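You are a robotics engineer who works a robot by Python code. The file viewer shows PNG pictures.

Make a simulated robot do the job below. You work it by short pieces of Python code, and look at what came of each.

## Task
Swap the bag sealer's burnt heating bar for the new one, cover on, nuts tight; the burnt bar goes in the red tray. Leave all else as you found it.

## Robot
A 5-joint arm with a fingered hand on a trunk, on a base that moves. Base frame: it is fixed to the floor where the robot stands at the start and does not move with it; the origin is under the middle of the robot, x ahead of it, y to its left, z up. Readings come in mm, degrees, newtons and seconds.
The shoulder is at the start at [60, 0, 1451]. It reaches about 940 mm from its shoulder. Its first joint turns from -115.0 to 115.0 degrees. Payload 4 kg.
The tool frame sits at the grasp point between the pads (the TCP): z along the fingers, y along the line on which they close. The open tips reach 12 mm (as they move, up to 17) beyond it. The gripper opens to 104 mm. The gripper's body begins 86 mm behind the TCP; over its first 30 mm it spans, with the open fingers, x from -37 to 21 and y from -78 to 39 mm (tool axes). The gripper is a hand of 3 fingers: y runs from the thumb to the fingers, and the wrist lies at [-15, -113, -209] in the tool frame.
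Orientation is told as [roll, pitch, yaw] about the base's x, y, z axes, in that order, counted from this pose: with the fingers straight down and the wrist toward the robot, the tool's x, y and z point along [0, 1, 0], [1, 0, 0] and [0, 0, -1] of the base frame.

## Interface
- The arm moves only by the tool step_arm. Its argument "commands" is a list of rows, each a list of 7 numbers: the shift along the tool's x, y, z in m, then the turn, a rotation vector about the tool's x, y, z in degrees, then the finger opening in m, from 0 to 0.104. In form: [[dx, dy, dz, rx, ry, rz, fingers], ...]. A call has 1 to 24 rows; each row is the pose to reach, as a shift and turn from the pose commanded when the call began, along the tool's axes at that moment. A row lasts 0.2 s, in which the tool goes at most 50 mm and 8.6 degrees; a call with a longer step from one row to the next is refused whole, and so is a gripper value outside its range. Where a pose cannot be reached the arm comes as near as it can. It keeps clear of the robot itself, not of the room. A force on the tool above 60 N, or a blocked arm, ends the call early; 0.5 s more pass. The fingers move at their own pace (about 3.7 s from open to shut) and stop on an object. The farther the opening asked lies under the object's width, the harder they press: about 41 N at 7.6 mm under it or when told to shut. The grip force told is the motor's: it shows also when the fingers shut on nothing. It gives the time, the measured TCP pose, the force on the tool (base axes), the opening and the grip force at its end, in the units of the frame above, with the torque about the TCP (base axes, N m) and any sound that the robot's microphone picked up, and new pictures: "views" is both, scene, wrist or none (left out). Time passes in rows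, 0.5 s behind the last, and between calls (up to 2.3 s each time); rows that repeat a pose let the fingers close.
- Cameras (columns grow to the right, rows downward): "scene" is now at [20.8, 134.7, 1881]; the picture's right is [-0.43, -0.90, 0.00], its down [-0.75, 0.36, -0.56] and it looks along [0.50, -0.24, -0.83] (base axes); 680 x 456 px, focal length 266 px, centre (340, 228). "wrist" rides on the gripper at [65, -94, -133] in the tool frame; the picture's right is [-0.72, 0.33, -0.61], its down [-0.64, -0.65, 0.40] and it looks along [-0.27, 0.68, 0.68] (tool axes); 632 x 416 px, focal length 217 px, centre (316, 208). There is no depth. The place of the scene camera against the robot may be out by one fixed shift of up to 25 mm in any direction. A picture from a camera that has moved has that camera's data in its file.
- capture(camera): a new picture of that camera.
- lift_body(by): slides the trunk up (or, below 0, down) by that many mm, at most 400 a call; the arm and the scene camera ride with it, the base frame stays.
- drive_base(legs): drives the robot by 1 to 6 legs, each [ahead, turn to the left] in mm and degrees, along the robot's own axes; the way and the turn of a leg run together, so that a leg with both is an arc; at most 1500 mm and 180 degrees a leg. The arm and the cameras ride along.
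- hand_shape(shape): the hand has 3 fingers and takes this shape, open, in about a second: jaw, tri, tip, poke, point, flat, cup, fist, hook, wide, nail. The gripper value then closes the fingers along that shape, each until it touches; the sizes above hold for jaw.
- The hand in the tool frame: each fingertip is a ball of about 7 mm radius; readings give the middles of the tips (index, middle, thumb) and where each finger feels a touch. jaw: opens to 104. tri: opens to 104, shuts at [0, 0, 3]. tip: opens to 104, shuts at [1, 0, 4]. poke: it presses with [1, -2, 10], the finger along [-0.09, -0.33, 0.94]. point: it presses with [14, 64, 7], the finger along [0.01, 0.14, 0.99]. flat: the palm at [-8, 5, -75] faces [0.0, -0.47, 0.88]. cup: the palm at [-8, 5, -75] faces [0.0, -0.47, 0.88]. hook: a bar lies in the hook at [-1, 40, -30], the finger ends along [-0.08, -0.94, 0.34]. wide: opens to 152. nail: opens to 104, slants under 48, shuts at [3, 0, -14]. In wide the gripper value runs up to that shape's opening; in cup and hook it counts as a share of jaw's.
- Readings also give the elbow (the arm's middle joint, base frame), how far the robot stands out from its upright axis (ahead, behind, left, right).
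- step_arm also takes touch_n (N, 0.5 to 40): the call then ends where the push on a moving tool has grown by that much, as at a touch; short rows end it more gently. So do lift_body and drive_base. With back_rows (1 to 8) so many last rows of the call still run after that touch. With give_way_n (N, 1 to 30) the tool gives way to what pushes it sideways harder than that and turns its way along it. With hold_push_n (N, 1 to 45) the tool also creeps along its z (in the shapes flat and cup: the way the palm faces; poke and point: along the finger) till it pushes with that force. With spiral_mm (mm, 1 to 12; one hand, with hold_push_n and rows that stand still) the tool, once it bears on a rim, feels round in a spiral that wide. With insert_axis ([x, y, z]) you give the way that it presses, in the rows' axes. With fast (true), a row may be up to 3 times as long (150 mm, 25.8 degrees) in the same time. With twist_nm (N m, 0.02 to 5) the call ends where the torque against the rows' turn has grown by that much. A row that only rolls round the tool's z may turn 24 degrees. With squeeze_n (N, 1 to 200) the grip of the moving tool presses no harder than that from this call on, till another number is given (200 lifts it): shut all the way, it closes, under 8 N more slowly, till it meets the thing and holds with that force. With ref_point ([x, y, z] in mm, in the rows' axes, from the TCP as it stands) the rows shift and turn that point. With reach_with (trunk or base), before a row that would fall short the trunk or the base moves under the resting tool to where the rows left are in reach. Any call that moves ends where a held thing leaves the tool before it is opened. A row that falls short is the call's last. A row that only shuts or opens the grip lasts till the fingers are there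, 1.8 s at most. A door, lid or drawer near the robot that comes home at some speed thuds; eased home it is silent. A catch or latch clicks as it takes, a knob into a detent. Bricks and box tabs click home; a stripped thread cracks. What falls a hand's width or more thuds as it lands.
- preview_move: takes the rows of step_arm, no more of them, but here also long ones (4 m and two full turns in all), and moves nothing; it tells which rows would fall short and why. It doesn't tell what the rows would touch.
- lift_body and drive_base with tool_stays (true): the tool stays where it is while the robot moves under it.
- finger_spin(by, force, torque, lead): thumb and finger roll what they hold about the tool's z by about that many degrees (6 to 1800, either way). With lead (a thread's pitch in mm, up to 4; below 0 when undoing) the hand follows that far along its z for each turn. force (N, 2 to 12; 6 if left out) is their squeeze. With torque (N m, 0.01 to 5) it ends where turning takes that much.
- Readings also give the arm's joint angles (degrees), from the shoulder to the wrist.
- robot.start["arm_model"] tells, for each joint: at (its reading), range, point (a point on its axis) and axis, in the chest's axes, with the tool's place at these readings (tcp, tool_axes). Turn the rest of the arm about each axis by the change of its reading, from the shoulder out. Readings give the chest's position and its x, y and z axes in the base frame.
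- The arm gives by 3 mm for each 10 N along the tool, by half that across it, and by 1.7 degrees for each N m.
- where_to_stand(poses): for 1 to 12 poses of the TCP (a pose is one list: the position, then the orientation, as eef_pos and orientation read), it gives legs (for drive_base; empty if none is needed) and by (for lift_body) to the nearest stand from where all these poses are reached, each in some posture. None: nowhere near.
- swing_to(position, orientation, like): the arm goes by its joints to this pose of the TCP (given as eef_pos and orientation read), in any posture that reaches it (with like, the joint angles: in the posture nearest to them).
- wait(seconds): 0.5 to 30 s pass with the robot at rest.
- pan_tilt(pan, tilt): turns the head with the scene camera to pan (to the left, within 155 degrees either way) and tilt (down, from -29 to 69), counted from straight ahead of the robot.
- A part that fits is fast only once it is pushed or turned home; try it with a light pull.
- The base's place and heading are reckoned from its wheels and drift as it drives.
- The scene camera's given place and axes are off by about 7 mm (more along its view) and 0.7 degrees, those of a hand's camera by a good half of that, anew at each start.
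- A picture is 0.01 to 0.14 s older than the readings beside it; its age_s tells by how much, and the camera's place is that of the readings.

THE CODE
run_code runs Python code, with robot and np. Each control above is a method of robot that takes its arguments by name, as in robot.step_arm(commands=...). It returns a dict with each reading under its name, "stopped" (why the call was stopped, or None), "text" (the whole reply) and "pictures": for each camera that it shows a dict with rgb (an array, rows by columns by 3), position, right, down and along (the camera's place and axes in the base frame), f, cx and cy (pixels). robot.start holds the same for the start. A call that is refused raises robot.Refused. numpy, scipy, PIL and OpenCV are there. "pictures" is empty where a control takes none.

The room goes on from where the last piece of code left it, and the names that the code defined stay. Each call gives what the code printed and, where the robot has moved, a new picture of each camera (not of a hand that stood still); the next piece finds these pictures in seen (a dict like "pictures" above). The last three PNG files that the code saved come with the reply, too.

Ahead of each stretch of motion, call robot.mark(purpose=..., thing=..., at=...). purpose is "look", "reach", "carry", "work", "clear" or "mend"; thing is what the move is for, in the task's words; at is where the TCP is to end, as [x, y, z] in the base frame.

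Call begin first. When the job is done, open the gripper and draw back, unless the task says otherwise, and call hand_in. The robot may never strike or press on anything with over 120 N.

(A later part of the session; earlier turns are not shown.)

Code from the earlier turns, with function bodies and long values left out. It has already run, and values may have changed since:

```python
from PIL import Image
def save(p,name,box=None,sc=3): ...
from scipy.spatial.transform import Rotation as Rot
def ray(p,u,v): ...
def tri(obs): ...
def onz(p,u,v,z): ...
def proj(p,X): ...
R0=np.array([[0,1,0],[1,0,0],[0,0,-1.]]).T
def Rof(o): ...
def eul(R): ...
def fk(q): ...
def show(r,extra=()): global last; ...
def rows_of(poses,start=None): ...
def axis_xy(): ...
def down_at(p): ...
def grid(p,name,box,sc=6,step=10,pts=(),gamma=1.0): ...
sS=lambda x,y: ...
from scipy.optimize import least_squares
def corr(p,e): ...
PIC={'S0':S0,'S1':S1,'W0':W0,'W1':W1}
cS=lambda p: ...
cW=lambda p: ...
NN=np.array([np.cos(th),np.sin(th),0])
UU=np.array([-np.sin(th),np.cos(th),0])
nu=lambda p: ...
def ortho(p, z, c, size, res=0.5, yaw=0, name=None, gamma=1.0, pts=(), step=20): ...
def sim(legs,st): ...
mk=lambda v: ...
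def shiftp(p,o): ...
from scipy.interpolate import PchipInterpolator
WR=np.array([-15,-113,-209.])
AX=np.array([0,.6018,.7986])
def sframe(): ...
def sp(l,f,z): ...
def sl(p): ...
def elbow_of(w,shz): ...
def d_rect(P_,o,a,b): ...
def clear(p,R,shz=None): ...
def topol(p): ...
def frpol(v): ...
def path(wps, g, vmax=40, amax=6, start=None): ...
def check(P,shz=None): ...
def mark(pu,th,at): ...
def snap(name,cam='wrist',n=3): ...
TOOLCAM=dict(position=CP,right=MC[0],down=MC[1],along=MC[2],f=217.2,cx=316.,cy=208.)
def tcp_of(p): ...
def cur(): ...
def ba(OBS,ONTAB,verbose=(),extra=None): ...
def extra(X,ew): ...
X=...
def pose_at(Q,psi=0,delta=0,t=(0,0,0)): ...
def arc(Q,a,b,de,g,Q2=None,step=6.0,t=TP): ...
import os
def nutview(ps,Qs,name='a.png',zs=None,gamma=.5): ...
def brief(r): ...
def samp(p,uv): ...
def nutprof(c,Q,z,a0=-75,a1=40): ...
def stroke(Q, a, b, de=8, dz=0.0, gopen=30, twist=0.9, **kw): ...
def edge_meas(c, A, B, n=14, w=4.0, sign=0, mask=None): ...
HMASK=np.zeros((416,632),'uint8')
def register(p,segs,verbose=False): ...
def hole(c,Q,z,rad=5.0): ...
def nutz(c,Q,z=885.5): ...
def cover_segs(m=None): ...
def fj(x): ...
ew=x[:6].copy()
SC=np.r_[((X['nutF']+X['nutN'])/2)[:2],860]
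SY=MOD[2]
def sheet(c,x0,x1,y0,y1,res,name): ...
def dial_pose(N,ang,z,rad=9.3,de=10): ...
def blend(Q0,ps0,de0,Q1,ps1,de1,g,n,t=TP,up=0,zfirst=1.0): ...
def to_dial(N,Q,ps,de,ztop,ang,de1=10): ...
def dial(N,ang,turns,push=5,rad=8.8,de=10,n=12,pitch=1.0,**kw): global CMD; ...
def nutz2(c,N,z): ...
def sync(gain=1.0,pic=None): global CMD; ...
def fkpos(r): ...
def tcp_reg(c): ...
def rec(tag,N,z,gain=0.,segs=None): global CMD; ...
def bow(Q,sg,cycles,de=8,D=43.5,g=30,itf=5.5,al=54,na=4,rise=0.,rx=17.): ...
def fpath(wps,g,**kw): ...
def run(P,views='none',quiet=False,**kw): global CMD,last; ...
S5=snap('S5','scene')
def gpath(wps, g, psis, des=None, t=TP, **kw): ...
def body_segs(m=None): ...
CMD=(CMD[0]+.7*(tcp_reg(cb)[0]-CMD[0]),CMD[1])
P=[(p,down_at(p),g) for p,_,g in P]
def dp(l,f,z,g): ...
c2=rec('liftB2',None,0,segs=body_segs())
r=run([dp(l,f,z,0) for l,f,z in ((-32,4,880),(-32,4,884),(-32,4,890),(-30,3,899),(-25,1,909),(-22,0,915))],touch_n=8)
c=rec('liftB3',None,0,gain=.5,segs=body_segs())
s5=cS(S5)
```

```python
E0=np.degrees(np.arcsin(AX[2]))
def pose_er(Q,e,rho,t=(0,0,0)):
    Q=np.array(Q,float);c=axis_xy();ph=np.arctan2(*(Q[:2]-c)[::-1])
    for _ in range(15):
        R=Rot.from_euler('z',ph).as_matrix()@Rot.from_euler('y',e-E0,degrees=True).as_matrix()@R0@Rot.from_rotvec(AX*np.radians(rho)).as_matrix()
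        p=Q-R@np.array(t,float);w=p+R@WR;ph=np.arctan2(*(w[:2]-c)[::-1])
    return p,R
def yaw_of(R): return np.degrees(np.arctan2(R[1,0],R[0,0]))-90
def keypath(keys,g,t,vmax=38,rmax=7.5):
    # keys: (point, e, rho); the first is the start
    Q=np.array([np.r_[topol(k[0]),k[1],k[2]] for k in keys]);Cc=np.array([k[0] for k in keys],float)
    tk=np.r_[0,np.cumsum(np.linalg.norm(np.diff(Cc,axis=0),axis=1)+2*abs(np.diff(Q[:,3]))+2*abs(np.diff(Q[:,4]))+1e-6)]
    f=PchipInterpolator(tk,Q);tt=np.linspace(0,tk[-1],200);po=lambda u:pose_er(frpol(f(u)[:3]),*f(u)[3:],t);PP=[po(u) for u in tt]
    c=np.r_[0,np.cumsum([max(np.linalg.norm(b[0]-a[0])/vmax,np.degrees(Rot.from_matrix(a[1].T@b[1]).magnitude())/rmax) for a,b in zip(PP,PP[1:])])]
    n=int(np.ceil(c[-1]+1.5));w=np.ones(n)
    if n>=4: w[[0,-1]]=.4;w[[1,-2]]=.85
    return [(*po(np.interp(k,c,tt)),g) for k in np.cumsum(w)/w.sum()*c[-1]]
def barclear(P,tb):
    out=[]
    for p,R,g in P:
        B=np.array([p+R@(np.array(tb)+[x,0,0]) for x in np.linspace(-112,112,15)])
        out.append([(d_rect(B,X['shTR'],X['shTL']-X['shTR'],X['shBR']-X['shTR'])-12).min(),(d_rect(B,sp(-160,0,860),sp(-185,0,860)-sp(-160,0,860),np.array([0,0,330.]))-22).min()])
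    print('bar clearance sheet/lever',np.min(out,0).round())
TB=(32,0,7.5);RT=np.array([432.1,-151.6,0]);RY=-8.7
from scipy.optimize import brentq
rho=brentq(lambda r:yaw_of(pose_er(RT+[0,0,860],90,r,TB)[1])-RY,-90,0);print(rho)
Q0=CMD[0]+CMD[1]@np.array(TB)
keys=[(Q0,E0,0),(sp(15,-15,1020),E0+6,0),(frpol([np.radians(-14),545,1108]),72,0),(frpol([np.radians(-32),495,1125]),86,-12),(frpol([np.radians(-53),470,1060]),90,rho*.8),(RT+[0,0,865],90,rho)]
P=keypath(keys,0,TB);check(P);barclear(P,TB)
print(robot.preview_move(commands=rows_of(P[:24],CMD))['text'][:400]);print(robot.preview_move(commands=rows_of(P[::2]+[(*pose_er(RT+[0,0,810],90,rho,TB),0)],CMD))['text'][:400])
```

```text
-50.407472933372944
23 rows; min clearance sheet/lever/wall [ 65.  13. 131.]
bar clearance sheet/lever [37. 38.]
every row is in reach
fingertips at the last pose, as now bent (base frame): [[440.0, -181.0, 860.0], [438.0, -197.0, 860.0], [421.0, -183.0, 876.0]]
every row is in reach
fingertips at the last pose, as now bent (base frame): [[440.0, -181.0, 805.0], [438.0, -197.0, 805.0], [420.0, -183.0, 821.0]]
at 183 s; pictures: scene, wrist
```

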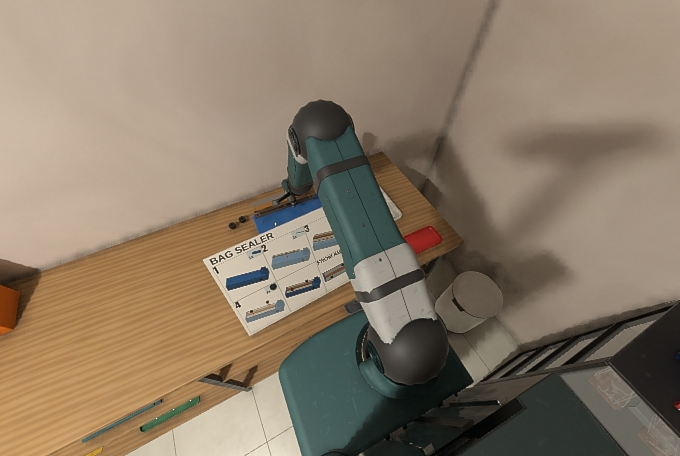

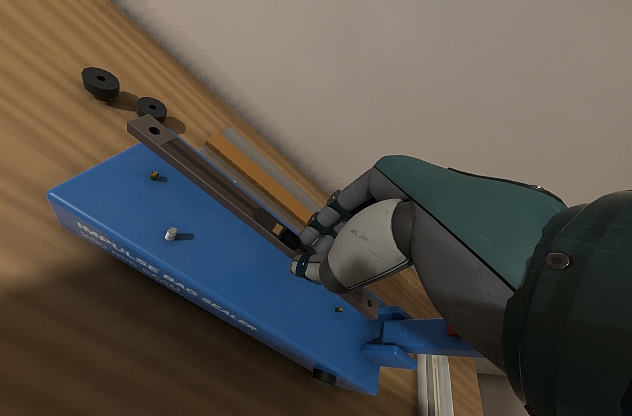

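```python
tc=corr(TOOLCAM,ew)
def onx(u,v,x): o,d=ray(tc,u,v);return (o+d*(x-o[0])/d[0]).round(1)
FW=np.array([0,AX[2],-AX[1]])
for nm,u,v,x in(('tip',305,236.5,6),('DIP',316,223,6.5),('PIP',338,203,8),('MCP',385,178,12)):
    q=onx(u,v,x);print(nm,q,'depth',(q@AX).round(1),'fwd',(q@FW).round(1))
keys=[(Q0,E0,0),(sp(15,-15,1020),E0+4,0),(frpol([np.radians(-10.5),530,1108]),60,0),(frpol([np.radians(-30),470,1125]),70,-6),(frpol([np.radians(-52),460,1060]),88,rho*.7),(RT-15*NN+[0,0,865],90,rho)]
P=keypath(keys,0,TB);check(P);barclear(P,TB)
print(robot.preview_move(commands=rows_of(P[:24],CMD))['text'][:400])
```

```text
tip [ 6.  14.   6.8] depth 13.9 fwd 7.1
DIP [ 6.5 25.1 -3.2] depth 12.5 fwd 22.0
PIP [  8.   33.4 -29.3] depth -3.3 fwd 44.3
MCP [ 12.   19.1 -79.9] depth -52.3 fwd 63.3
24 rows; min clearance sheet/lever/wall [ 64.  53. 131.]
bar clearance sheet/lever [28. 38.]
every row is in reach
fingertips at the last pose, as now bent (base frame): [[425.0, -179.0, 860.0], [422.0, -195.0, 860.0], [405.0, -181.0, 876.0]]
at 183 s; pictures: scene, wrist
```

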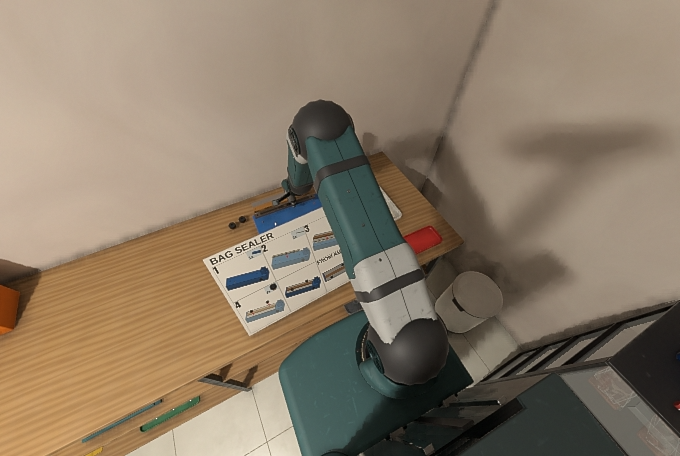

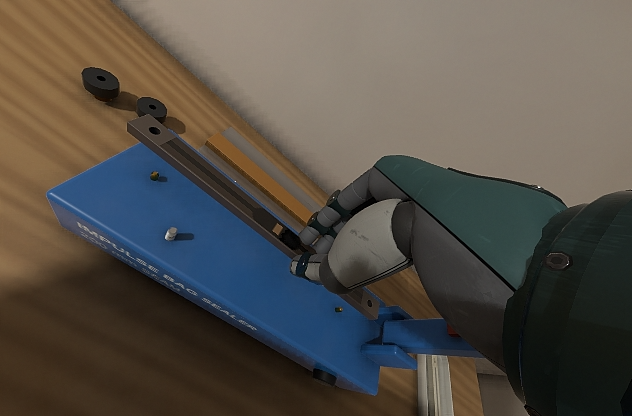

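```python
keys[2]=(frpol([np.radians(-10.5),530,1115]),60,0);keys[-1]=(RT-19*NN+[0,0,862],90,rho)
P=keypath(keys,0,TB,vmax=39);check(P);barclear(P,TB)
mark('carry','burnt heating bar',pose_er(RT-19*NN+[0,0,817],90,rho,TB)[0]);r=run(P)
WR1=snap('WR1');SR1=snap('SR1','scene');c=cW(WR1)
ortho(c,816,RT,(330,160),.3,RY,'a.png',gamma=.7,step=20);ortho(cS(SR1),816,RT,(330,160),.3,RY,'b.png',gamma=.7,step=20)
```

```text
23 rows; min clearance sheet/lever/wall [ 65.  51. 131.]
bar clearance sheet/lever [29. 38.]
t 189.0 stop None pos [412.7, -180.9, 867.5] ori [0.0, 37.1, -10.5] err [ 0.7 -0.3 -0.5] [0.  0.1 0. ] F [-0.2, 0.1, 0.0] T [-0.01, -0.01, -0.01] open 8.1 gf 27.9 tips [4.4, 12.2, 5.4] [-1.5, -13.1, 3.0] touch [[4.9, 7.5, 4.1], [-10.9, 8.0, 2.6], [-0.7, -8.8, 2.5]] []
at 189 s; pictures: scene, wrist, a.png, b.png
```

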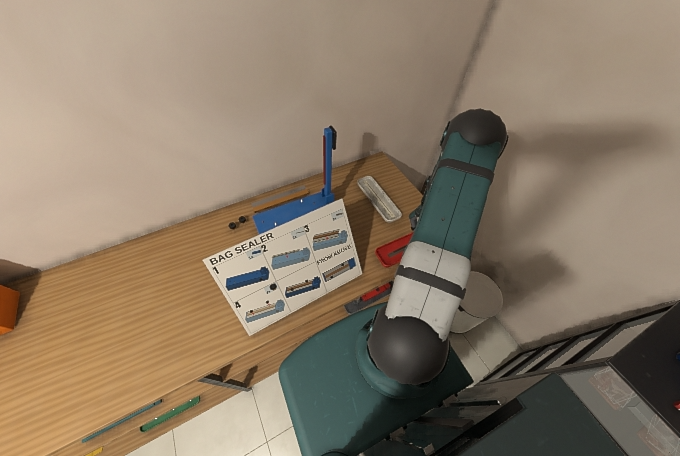

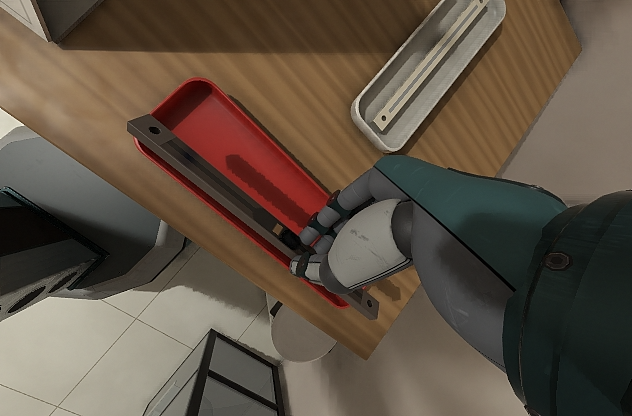

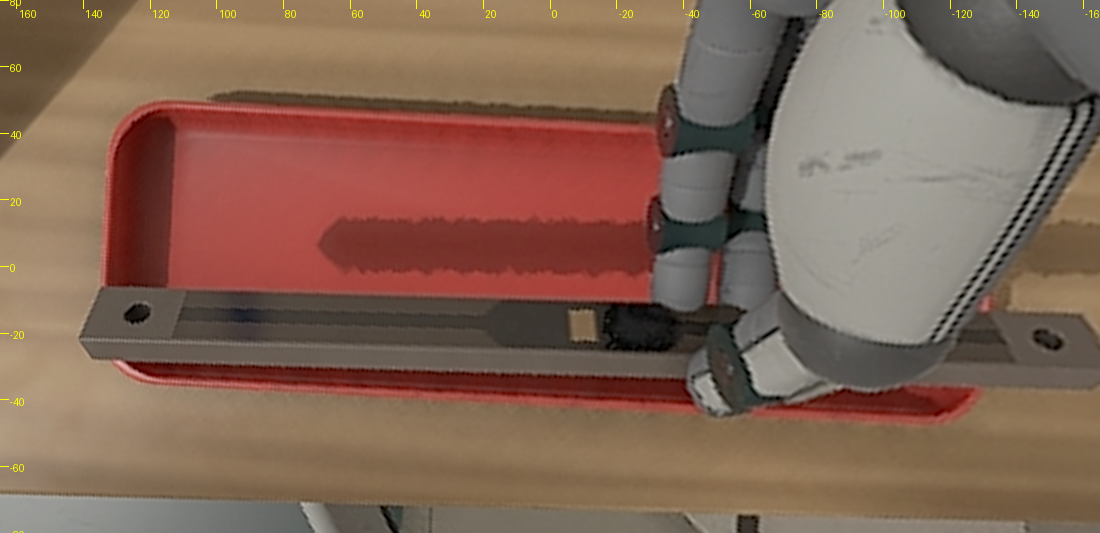

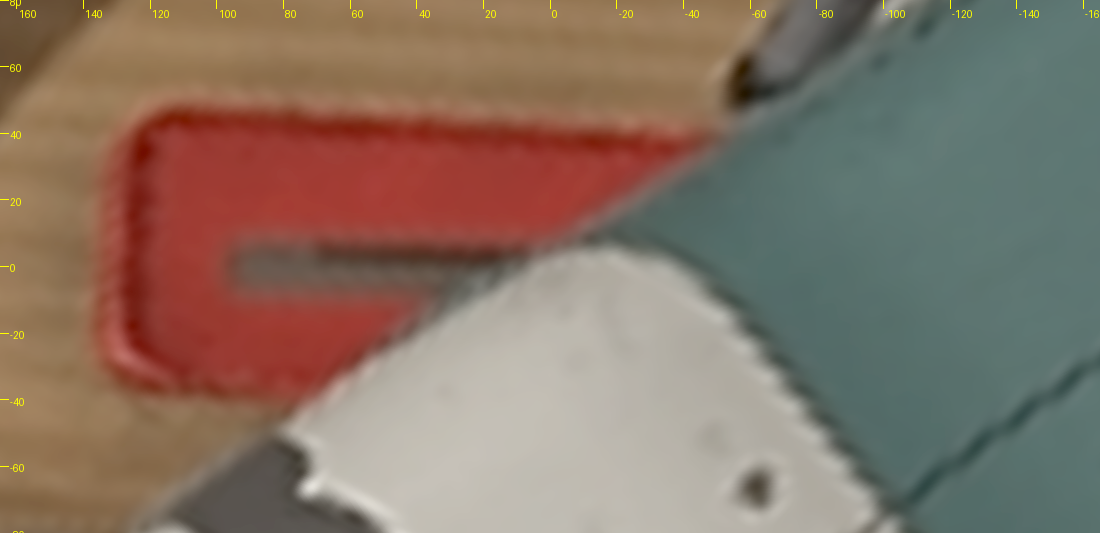

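```python
RT=RT+2.3*NN+.5*UU;RY=-11.5;QT=RT-17*NN
rho2=brentq(lambda r:yaw_of(pose_er(QT+[0,0,820],90,r,TB)[1])-RY,-90,0)
r=run([(*pose_er(QT+[0,0,z],90,rho2,TB),0) for z in (857,848,839,832)],quiet=True)
r=run([(*pose_er(QT+[0,0,z],90,rho2,TB),0) for z in (828,824,821,819,817,815,813,811)],touch_n=2.5);print(CMD[0]+CMD[1]@np.array(TB))
WR2=snap('WR2');c=cW(WR2);ortho(c,816,RT,(330,160),.3,RY,'a.png',gamma=.7,step=20)
```

```text
t 191.7 stop stopped in row 5: the force on the tool changed by as much as was asked; the commanded pose now lies on the row's line, as far along as the tool got pos [416.5, -183.0, 828.2] ori [0.2, 37.0, -11.0] err [ 0.7 -2.2 -0.3] [ 0.2 -0.   0.4] F [0.5, 0.1, 0.1] T [-0.03, 0.02, -0.02] open 8.1 gf 28.3 tips [7.1, 10.7, 4.5] [-1.5, -13.1, 3.0] touch [[6.8, 7.5, 4.0], [-11.3, 7.8, 4.7], [-0.5, -8.4, 2.7]] []
[ 417.71548662 -148.52985754  822.5       ]
at 192 s; pictures: scene, wrist, a.png
```

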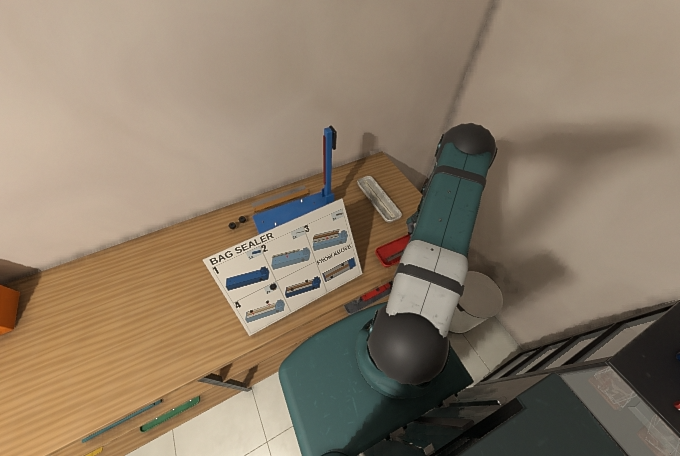

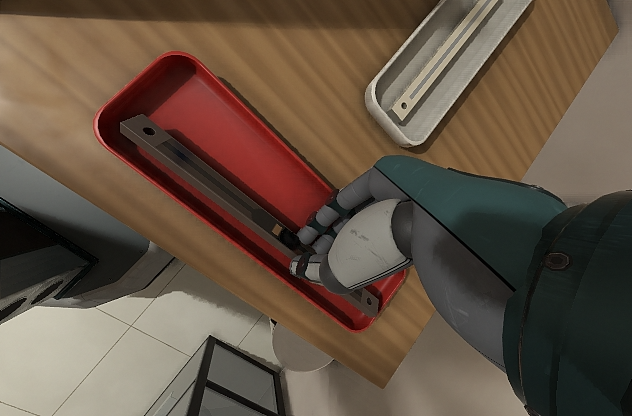

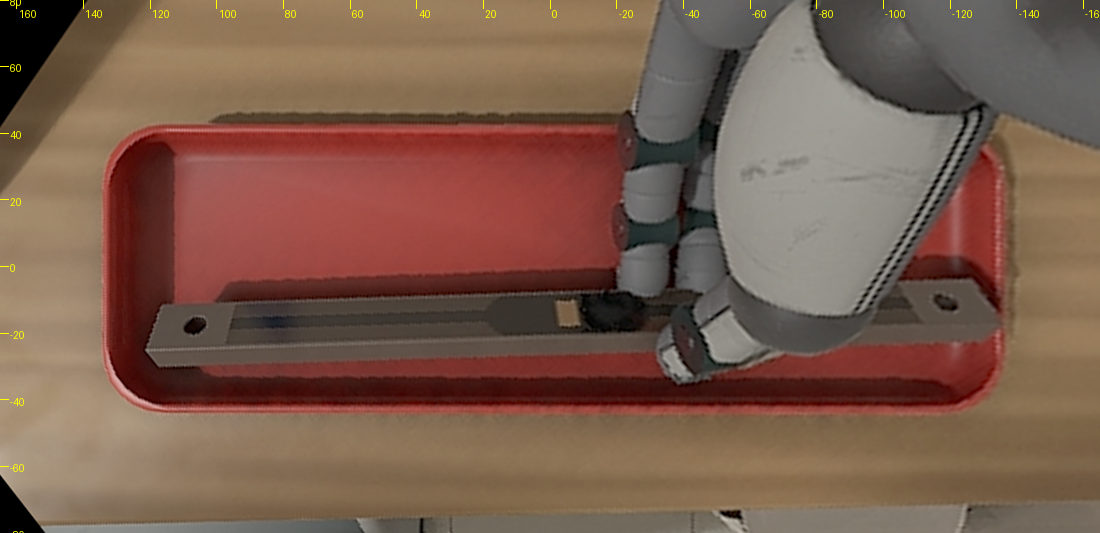

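```python
p,R=CMD;mark('clear','burnt heating bar',p+[0,0,55])
r=run([(p,R,0),(p,R,0)],squeeze_n=2,quiet=True)
r=run([(p+[0,0,1.5],R,20),(p+[0,0,3],R,20),(p+[0,0,4],R,20),(p+[0,0,6]+2*NN,R,20),(p+[0,0,14]+5*NN,R,20),(p+[0,0,32]+10*NN,R,20),(p+[0,0,55]+25*NN,R,20)])
WR3=snap('WR3');c=cW(WR3);ortho(c,812,RT,(330,160),.3,RY,'a.png',gamma=.7,step=20)
WT=np.array([682,-223,0.]);ortho(c,811,WT,(200,330),.3,-10.1,'b.png',gamma=.8,step=20)
```

```text
t 194.4 stop None pos [441.4, -187.2, 883.7] ori [0.1, 37.1, -11.0] err [ 1.  -2.   0.2] [0.1 0.1 0.4] F [0.7, 0.9, -0.3] T [0.02, 0.01, 0.03] open 19.7 gf 0.1 tips [6.3, 17.9, 4.8] [0.4, -17.8, 3.1] touch None []
at 194 s; pictures: scene, wrist, a.png, b.png
```

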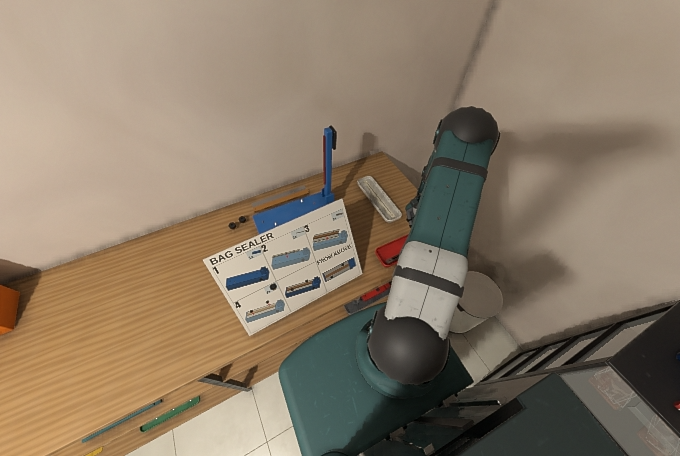

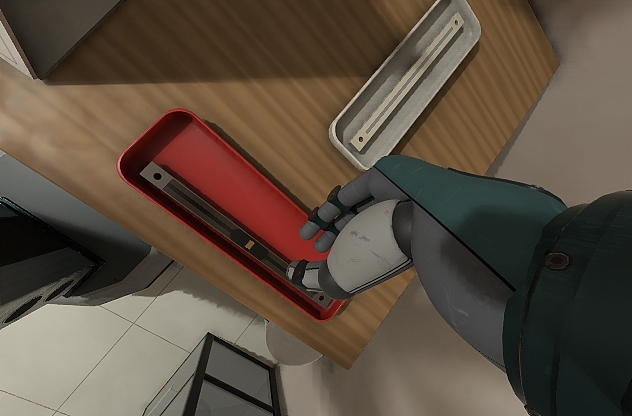

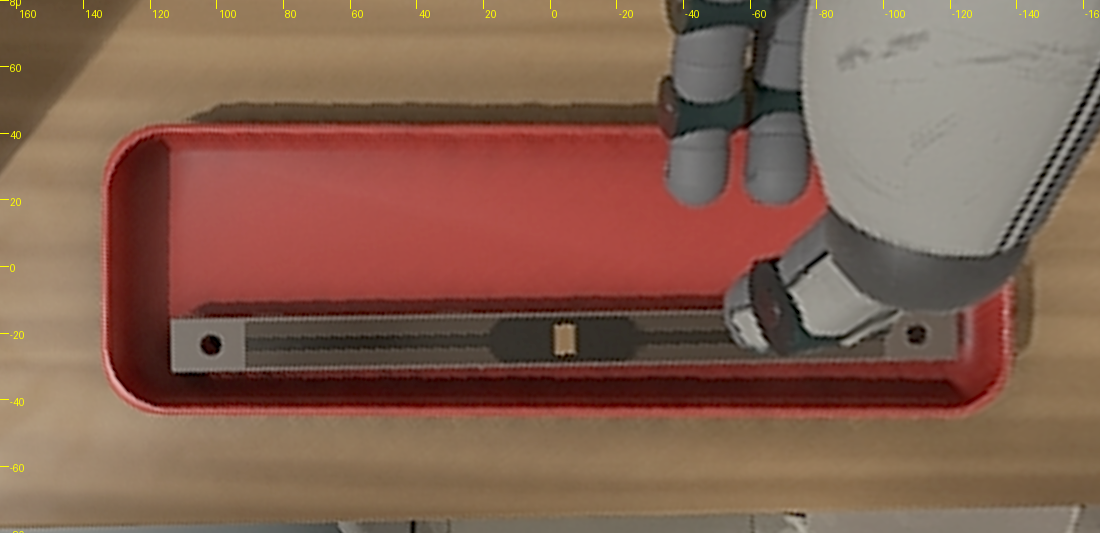

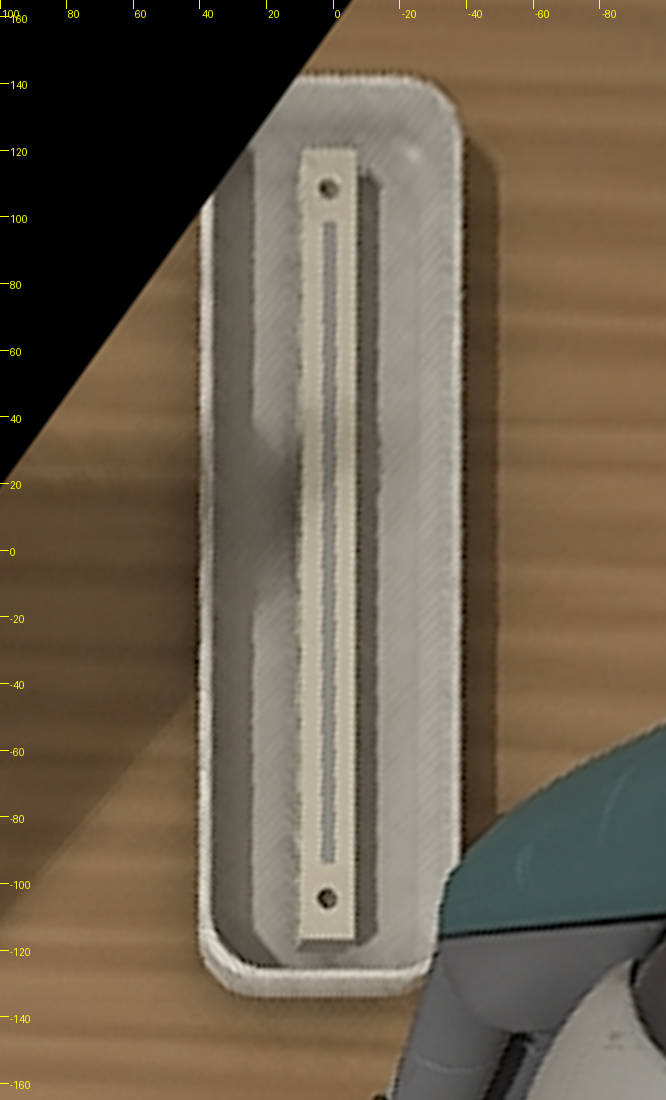

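```python
def bar_pose(c,cen,ang,z=814.):
    # ang: direction of the bar's long axis (deg, base frame); holes 210 apart
    a=np.radians(ang);d=np.array([np.cos(a),np.sin(a)]);cen=np.array(cen[:2],float)
    for _ in range(2):
        h1=hole(c,cen+105*d,z,5.5);h2=hole(c,cen-105*d,z,5.5);L=np.linalg.norm(h1-h2);d=(h1-h2)/L;cen=(h1+h2)/2
    return cen,np.degrees(np.arctan2(d[1],d[0])),L
for k in ('WR1','WR3'): print(k,bar_pose(cW(PIC[k]),WT-[2,-2,0],-10.1))
c=cW(WR3)
def tray_segs(x,y,ang,a=131.,b=38.,z=819.):
    A=np.radians(ang);d=np.array([np.cos(A),np.sin(A),0]);l=np.array([-d[1],d[0],0]);q=lambda s_,t:np.array([x,y,z])+s_*d+t*l
    return [(q(a-20,b),q(-a+20,b),20),(q(a-20,-b),q(-a+20,-b),20),(q(a,b-18),q(a,-b+18),6),(q(-a,b-18),q(-a,-b+18),6)]
WT0,WA0,_=bar_pose(c,WT-[2,-2,0],-10.1);WT0=np.r_[WT0,0];print(nu(WT0))
ims=[]
for cc in (cW(WR1),cW(WR3),cS(SR1)):
    ortho(cc,819,WT0,(120,300),.3,WA0,'/tmp/t.png',gamma=.8,step=20,pts=[A+(B-A)*t for A,B,n in tray_segs(*WT0[:2],WA0) for t in (0,.5,1)]);ims.append(np.array(Image.open('/tmp/t.png')))
Image.fromarray(np.hstack(ims)).save('a.png')
print('table right edge',nu(onz(c,349,369,800)),nu(onz(c,560,63,800)))
```

```text
WR1 (array([ 681.36884009, -217.13811811]), np.float64(-9.37666174081652), np.float64(210.59716782018714))
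WR3 (array([ 681.2238912 , -220.52123141]), np.float64(-10.208991101274307), np.float64(210.1575755454715))
(709.3, -97.6)
table right edge (376.2, -285.4) (972.7, -286.2)
at 194 s; pictures: t.png, a.png
```

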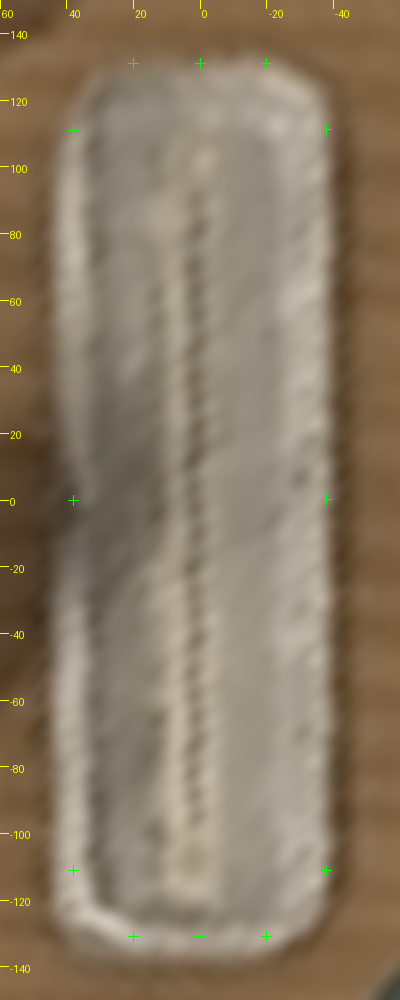

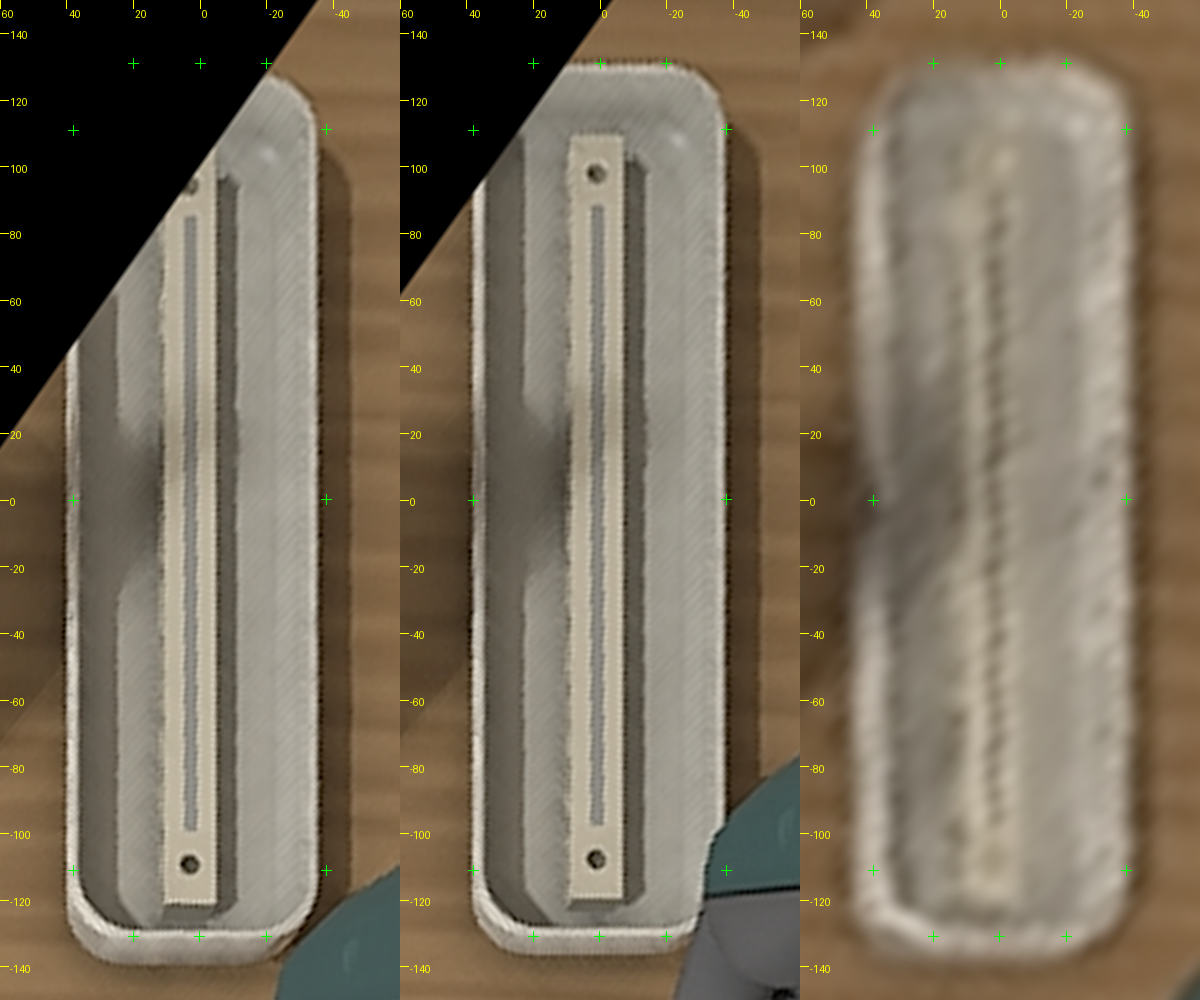

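```python
WT0=np.array([681.3,-219.6,0]);WA0=-10.1;PT=(14,63.2,1.0);EP=E0+8
CMD=(CMD[0]+.6*((tcp_of(WR3)[0]+cur()[0])/2-CMD[0]),CMD[1])
def tp(cen,ang,s_,t,z):
    A=np.radians(ang);d=np.array([np.cos(A),np.sin(A),0]);return np.array([cen[0],cen[1],z])+s_*d+t*np.array([-d[1],d[0],0])
Q0=CMD[0]+CMD[1]@np.array(PT);print(Q0)
A1=tp(WT0,WA0,-104,56,860)
P=keypath([(Q0,90,rho2),((Q0+A1)/2+[0,0,25],76,rho2/2),(A1,EP,0)],20,PT);check(P)
mark('reach','tray of the new heating bar',pose_er(A1-[0,0,49],EP,0,PT)[0]);r=run(P)
last=robot.hand_shape(shape='point');print(last['fingertips'],last['opening'])
WT1=snap('WT1');c=cW(WT1);grid(c,'a.png',(160,80,460,380),3.5,20,pts=[A+(B-A)*t for A,B,n in tray_segs(*WT0[:2],WA0) for t in (0,.5,1)]+[A1],gamma=.7)
```

```text
[ 492.76467824 -182.41964152  844.50868408]
8 rows; min clearance sheet/lever/wall [ 43. 191. 360.]
t 196.5 stop None pos [535.5, -107.7, 869.8] ori [0.0, 7.9, -47.9] err [-1.   1.6  0. ] [-0.1 -0.1 -0. ] F [-0.7, 0.0, 0.1] T [-0.01, -0.04, -0.01] open 19.7 gf 0.0 tips [6.3, 17.9, 4.8] [0.4, -17.8, 3.1] touch None []
[[14.0, 66.6, -1.0], [-9.7, -7.5, -52.1], [18.0, 34.0, -27.8]] 0.0
at 198 s; pictures: scene, wrist, a.png
```

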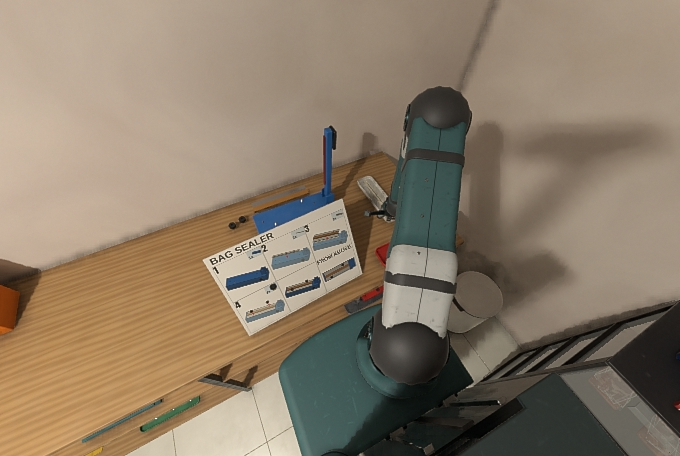

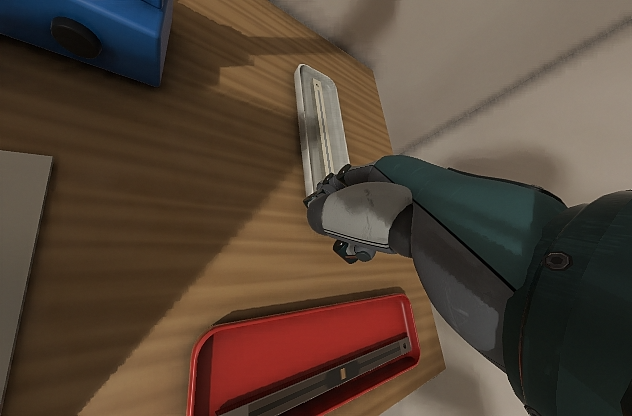

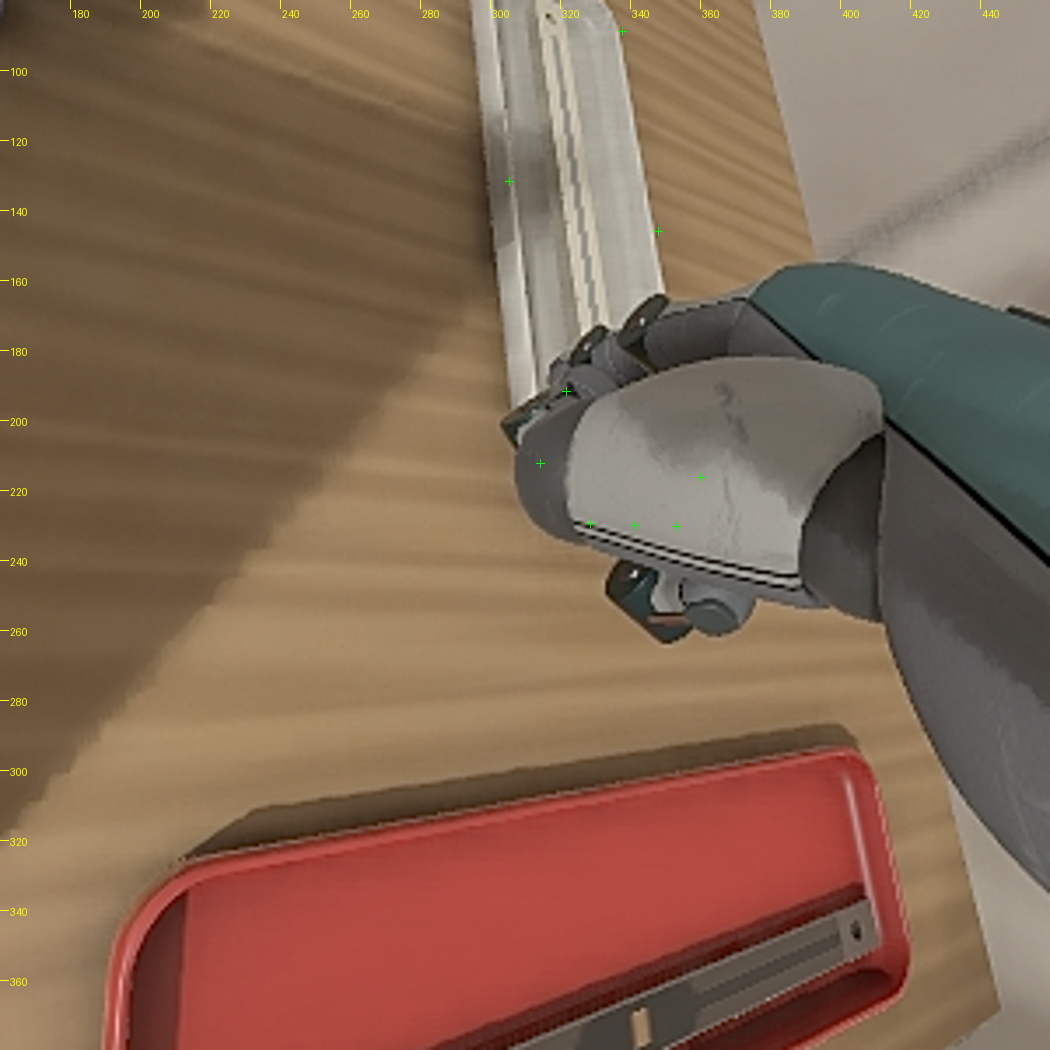

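```python
PT=(14,64.5,0.);ZP=813.
def pp(Q): return (*pose_er(Q,EP,0,PT),0)
def about(cen,ang,spiv,dang):
    piv=tp(cen,ang,spiv,0,0);return tp(piv,ang+dang,-spiv,0,0),ang+dang
P=[pp(tp(WT0,WA0,-104,t,z)) for t,z in ((56,854),(56,840),(55,826),(53,816),(50,ZP))];check(P);r=run(P,quiet=True)
P=[pp(tp(*about(WT0,WA0,100,a),-104,44,ZP)) for a in np.arange(0,16.1,2)]
mark('work','tray of the new heating bar',P[-1][0]);r=run(P,touch_n=5)
WT2=snap('WT2');ST2=snap('ST2','scene')
def trayview(cs,guess,name='a.png'):
    ims=[]
    for cc in cs:
        ortho(cc,819,WT0,(330,400),.55,WA0,'/tmp/t.png',gamma=.8,step=20,pts=[A+(B-A)*t for A,B,n in tray_segs(*guess[0][:2],guess[1]) for t in (0,.5,1)]);ims.append(np.array(Image.open('/tmp/t.png')))
    os.remove('/tmp/t.png');Image.fromarray(np.hstack(ims)).save(name)
trayview([cW(WT2),cS(ST2)],about(WT0,WA0,100,16))
```

```text
5 rows; min clearance sheet/lever/wall [ 35. 191. 361.]
t 202.4 stop None pos [522.4, -171.2, 821.2] ori [0.0, 8.3, -53.2] err [-0.6  0.2 -0.8] [0.2 0.2 0.3] F [0.6, -0.1, -0.7] T [-0.01, 0.01, 0.01] open 95.8 gf 0.1 tips [13.3, 62.8, -0.4] [17.1, 31.0, -26.3] touch None []
at 202 s; pictures: scene, wrist, a.png
```

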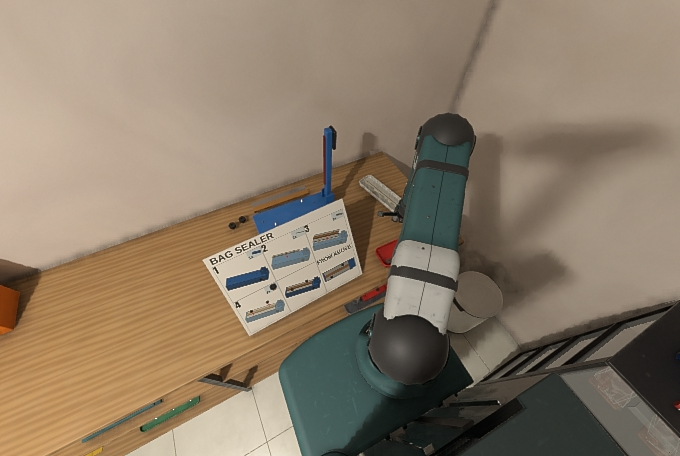

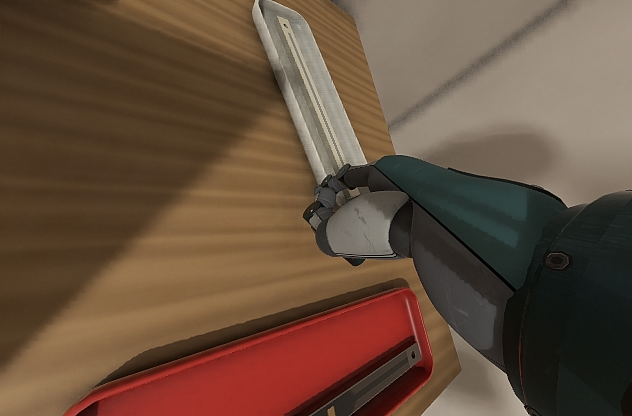

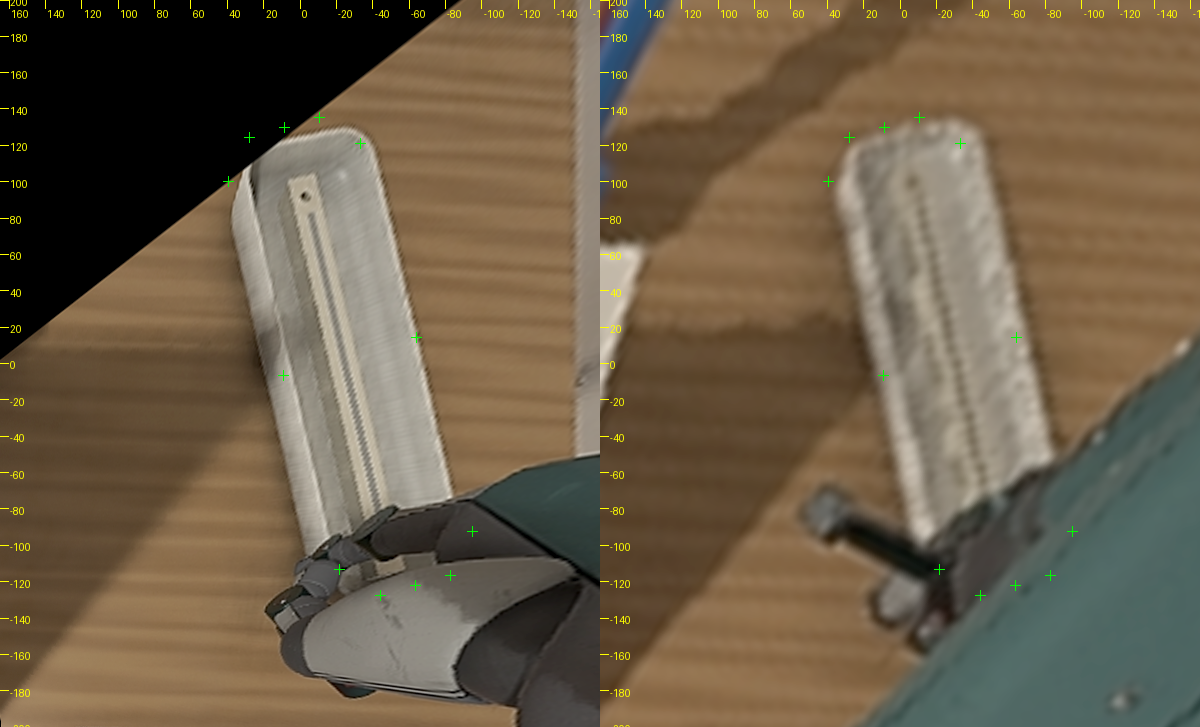

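```python
def visible(c,Q):
    u=proj(c,Q);return (np.array(Q)-c['position'])@c['along']>20 and 5<u[0]<627 and 5<u[1]<411 and not HMASK[int(u[1]),int(u[0])]
def bar_fit(c,cen,ang,z=814.,w=7,verbose=True):
    cen=np.array([cen[0],cen[1],0.])
    for ww in (w,3):
        S_=[];T_=[];tt=np.arange(-ww-8,ww+8.01,.1)
        ker=np.where(abs(np.arange(-60,61)*.1)<2,-2.,1.);ker-=ker.mean()
        for s_ in np.arange(-88,89,8):
            if not visible(c,tp(cen,ang,s_,0,z)): continue
            Pw=np.array([[tp(cen,ang,s_+ds,0,z)+t*(tp(cen,ang,0,1,0)-cen) for t in tt] for ds in (-3,-1,1,3)])
            I=samp(c,proj(c,Pw.reshape(-1,3)).reshape(4,len(tt),2)).mean(0);y=I[:,0]+.5*I[:,1]-.7*I[:,2]
            sc=np.convolve(y,ker,'valid')/len(ker);k=sc.argmax()
            if sc[k]>5 and 0<k<len(sc)-1: S_.append(s_);T_.append(tt[k+60])
        S_,T_=np.array(S_),np.array(T_)
        o=least_squares(lambda x:x[0]+x[1]*S_-T_,[np.median(T_),0],loss='soft_l1',f_scale=.2)
        cen=tp(cen,ang,0,o.x[0],0);ang+=np.degrees(o.x[1])
    d=(tp(cen,ang,1,0,0)-cen)[:2];hs=[]
    for sg in (1,-1):
        Q=tp(cen,ang,105*sg,0,z)
        if visible(c,Q): hs.append((hole(c,Q,z,5.5)-Q[:2])@d)
    if hs: cen=tp(cen,ang,np.mean(hs),0,0)
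    if verbose: print('   bar',cen[:2].round(1),round(ang,2),'n',len(S_),'res',np.median(abs(o.fun)).round(2),'holes',np.round(hs,1))
    return cen,ang
T1=bar_fit(cW(WT2),*about(WT0,WA0,125,12.5))
Qf=CMD[0]+CMD[1]@np.array(PT);d=tp(*T1,1,0,0)-T1[0];l=tp(*T1,0,1,0)-T1[0];sf,tf=(Qf-T1[0])@d,(Qf-T1[0])@l;print(sf,tf)
rest=26.5-(T1[1]-WA0)
P=[pp(tp(*about(*T1,125,a),sf,tf,ZP)) for a in np.linspace(0,rest,8)[1:]];r=run(P)
T2=about(*T1,125,rest)
keys=[(tp(*T2,sf,tf,ZP),EP,0),(tp(*T2,sf+5,tf+6,845),EP,0),(tp(*T2,60,-25,858),EP,0),(tp(*T2,100,-58,850),EP,0)]
P=keypath(keys,0,PT);check(P);print(robot.preview_move(commands=rows_of(P+[pp(tp(*T2,100,-56,ZP))],CMD))['text'][:300])
```

```text
bar [ 674.3 -250.1] 2.7 n 23 res 0.0 holes [-5.3]
-100.22601961218888 40.47806712858284
t 204.1 stop None pos [524.5, -222.5, 821.6] ori [-0.1, 8.1, -56.1] err [-0.2  1.  -0.4] [0.  0.1 0.3] F [0.4, -0.2, 0.4] T [0.01, -0.02, 0.0] open 95.8 gf 0.1 tips [13.3, 62.8, -0.4] [17.1, 31.0, -26.3] touch None []
9 rows; min clearance sheet/lever/wall [131.  98. 133.]
would fall short: row 10 (row 10: the arm is stretched; short by 8.0 mm and 0.0 degrees; the last pose is in reach with the trunk moved by -50.0 mm; with reach_with the robot looks for a place from which the rows are in reach)
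fingertips at the last pose, as now bent (base frame): [[791.0, -303.0, 8
at 204 s; pictures: scene, wrist
```

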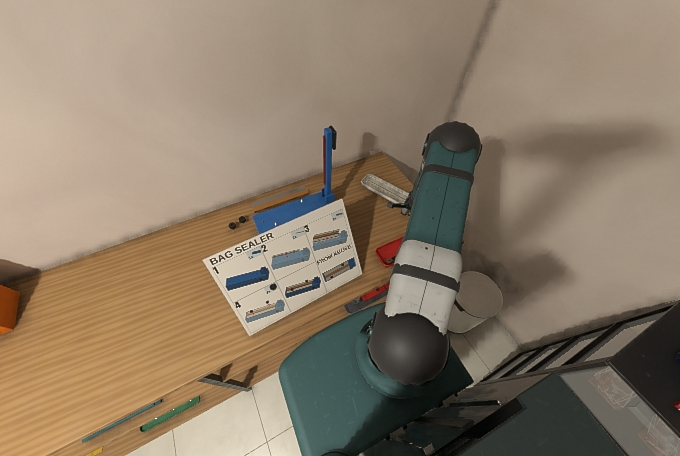

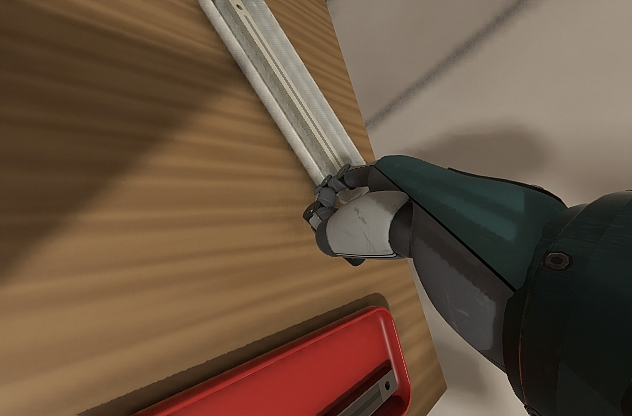

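```python
WT3=snap('WT3');T2=bar_fit(cW(WT3),*T2);EP0=EP;EP=E0+5
keys=[(CMD[0]+CMD[1]@np.array(PT),EP0,0),(tp(*T2,sf+5,tf+6,845),EP0,0),(tp(*T2,40,-25,858),EP,0),(tp(*T2,76,-53,845),EP,0)]
P=keypath(keys,0,PT);check(P);t=robot.preview_move(commands=rows_of(P+[pp(tp(*T2,76,-53,ZP))],CMD))['text'][:200];print(t)
if t.startswith('every'):
    mark('reach','tray of the new heating bar',pp(tp(*T2,76,-53,ZP))[0]);r=run(P)
    WT4=snap('WT4');ST4=snap('ST4','scene');trayview([cW(WT4),cS(ST4)],T2);T2b=bar_fit(cW(WT4),*T2)
```

```text
bar [ 679.7 -281.6] 14.92 n 23 res 0.0 holes [-0.2]
8 rows; min clearance sheet/lever/wall [134. 110. 158.]
every row is in reach
fingertips at the last pose, as now bent (base frame): [[766.0, -311.0, 812.0], [704.0, -280.0, 875.0], [749.0, -287.0, 842.0]]
t 206.0 stop None pos [715.9, -273.4, 848.5] ori [0.0, 5.3, -46.2] err [ 3.5  3.  -2.1] [0.2 0.2 0.3] F [0.7, -0.1, -0.4] T [0.0, 0.0, 0.05] open 95.8 gf 0.0 tips [13.3, 62.8, -0.4] [17.1, 31.0, -26.3] touch None []
   bar [ 682.2 -282.2] 15.16 n 13 res 0.1 holes [1.8 2.8]
at 206 s; pictures: scene, wrist, a.png
```

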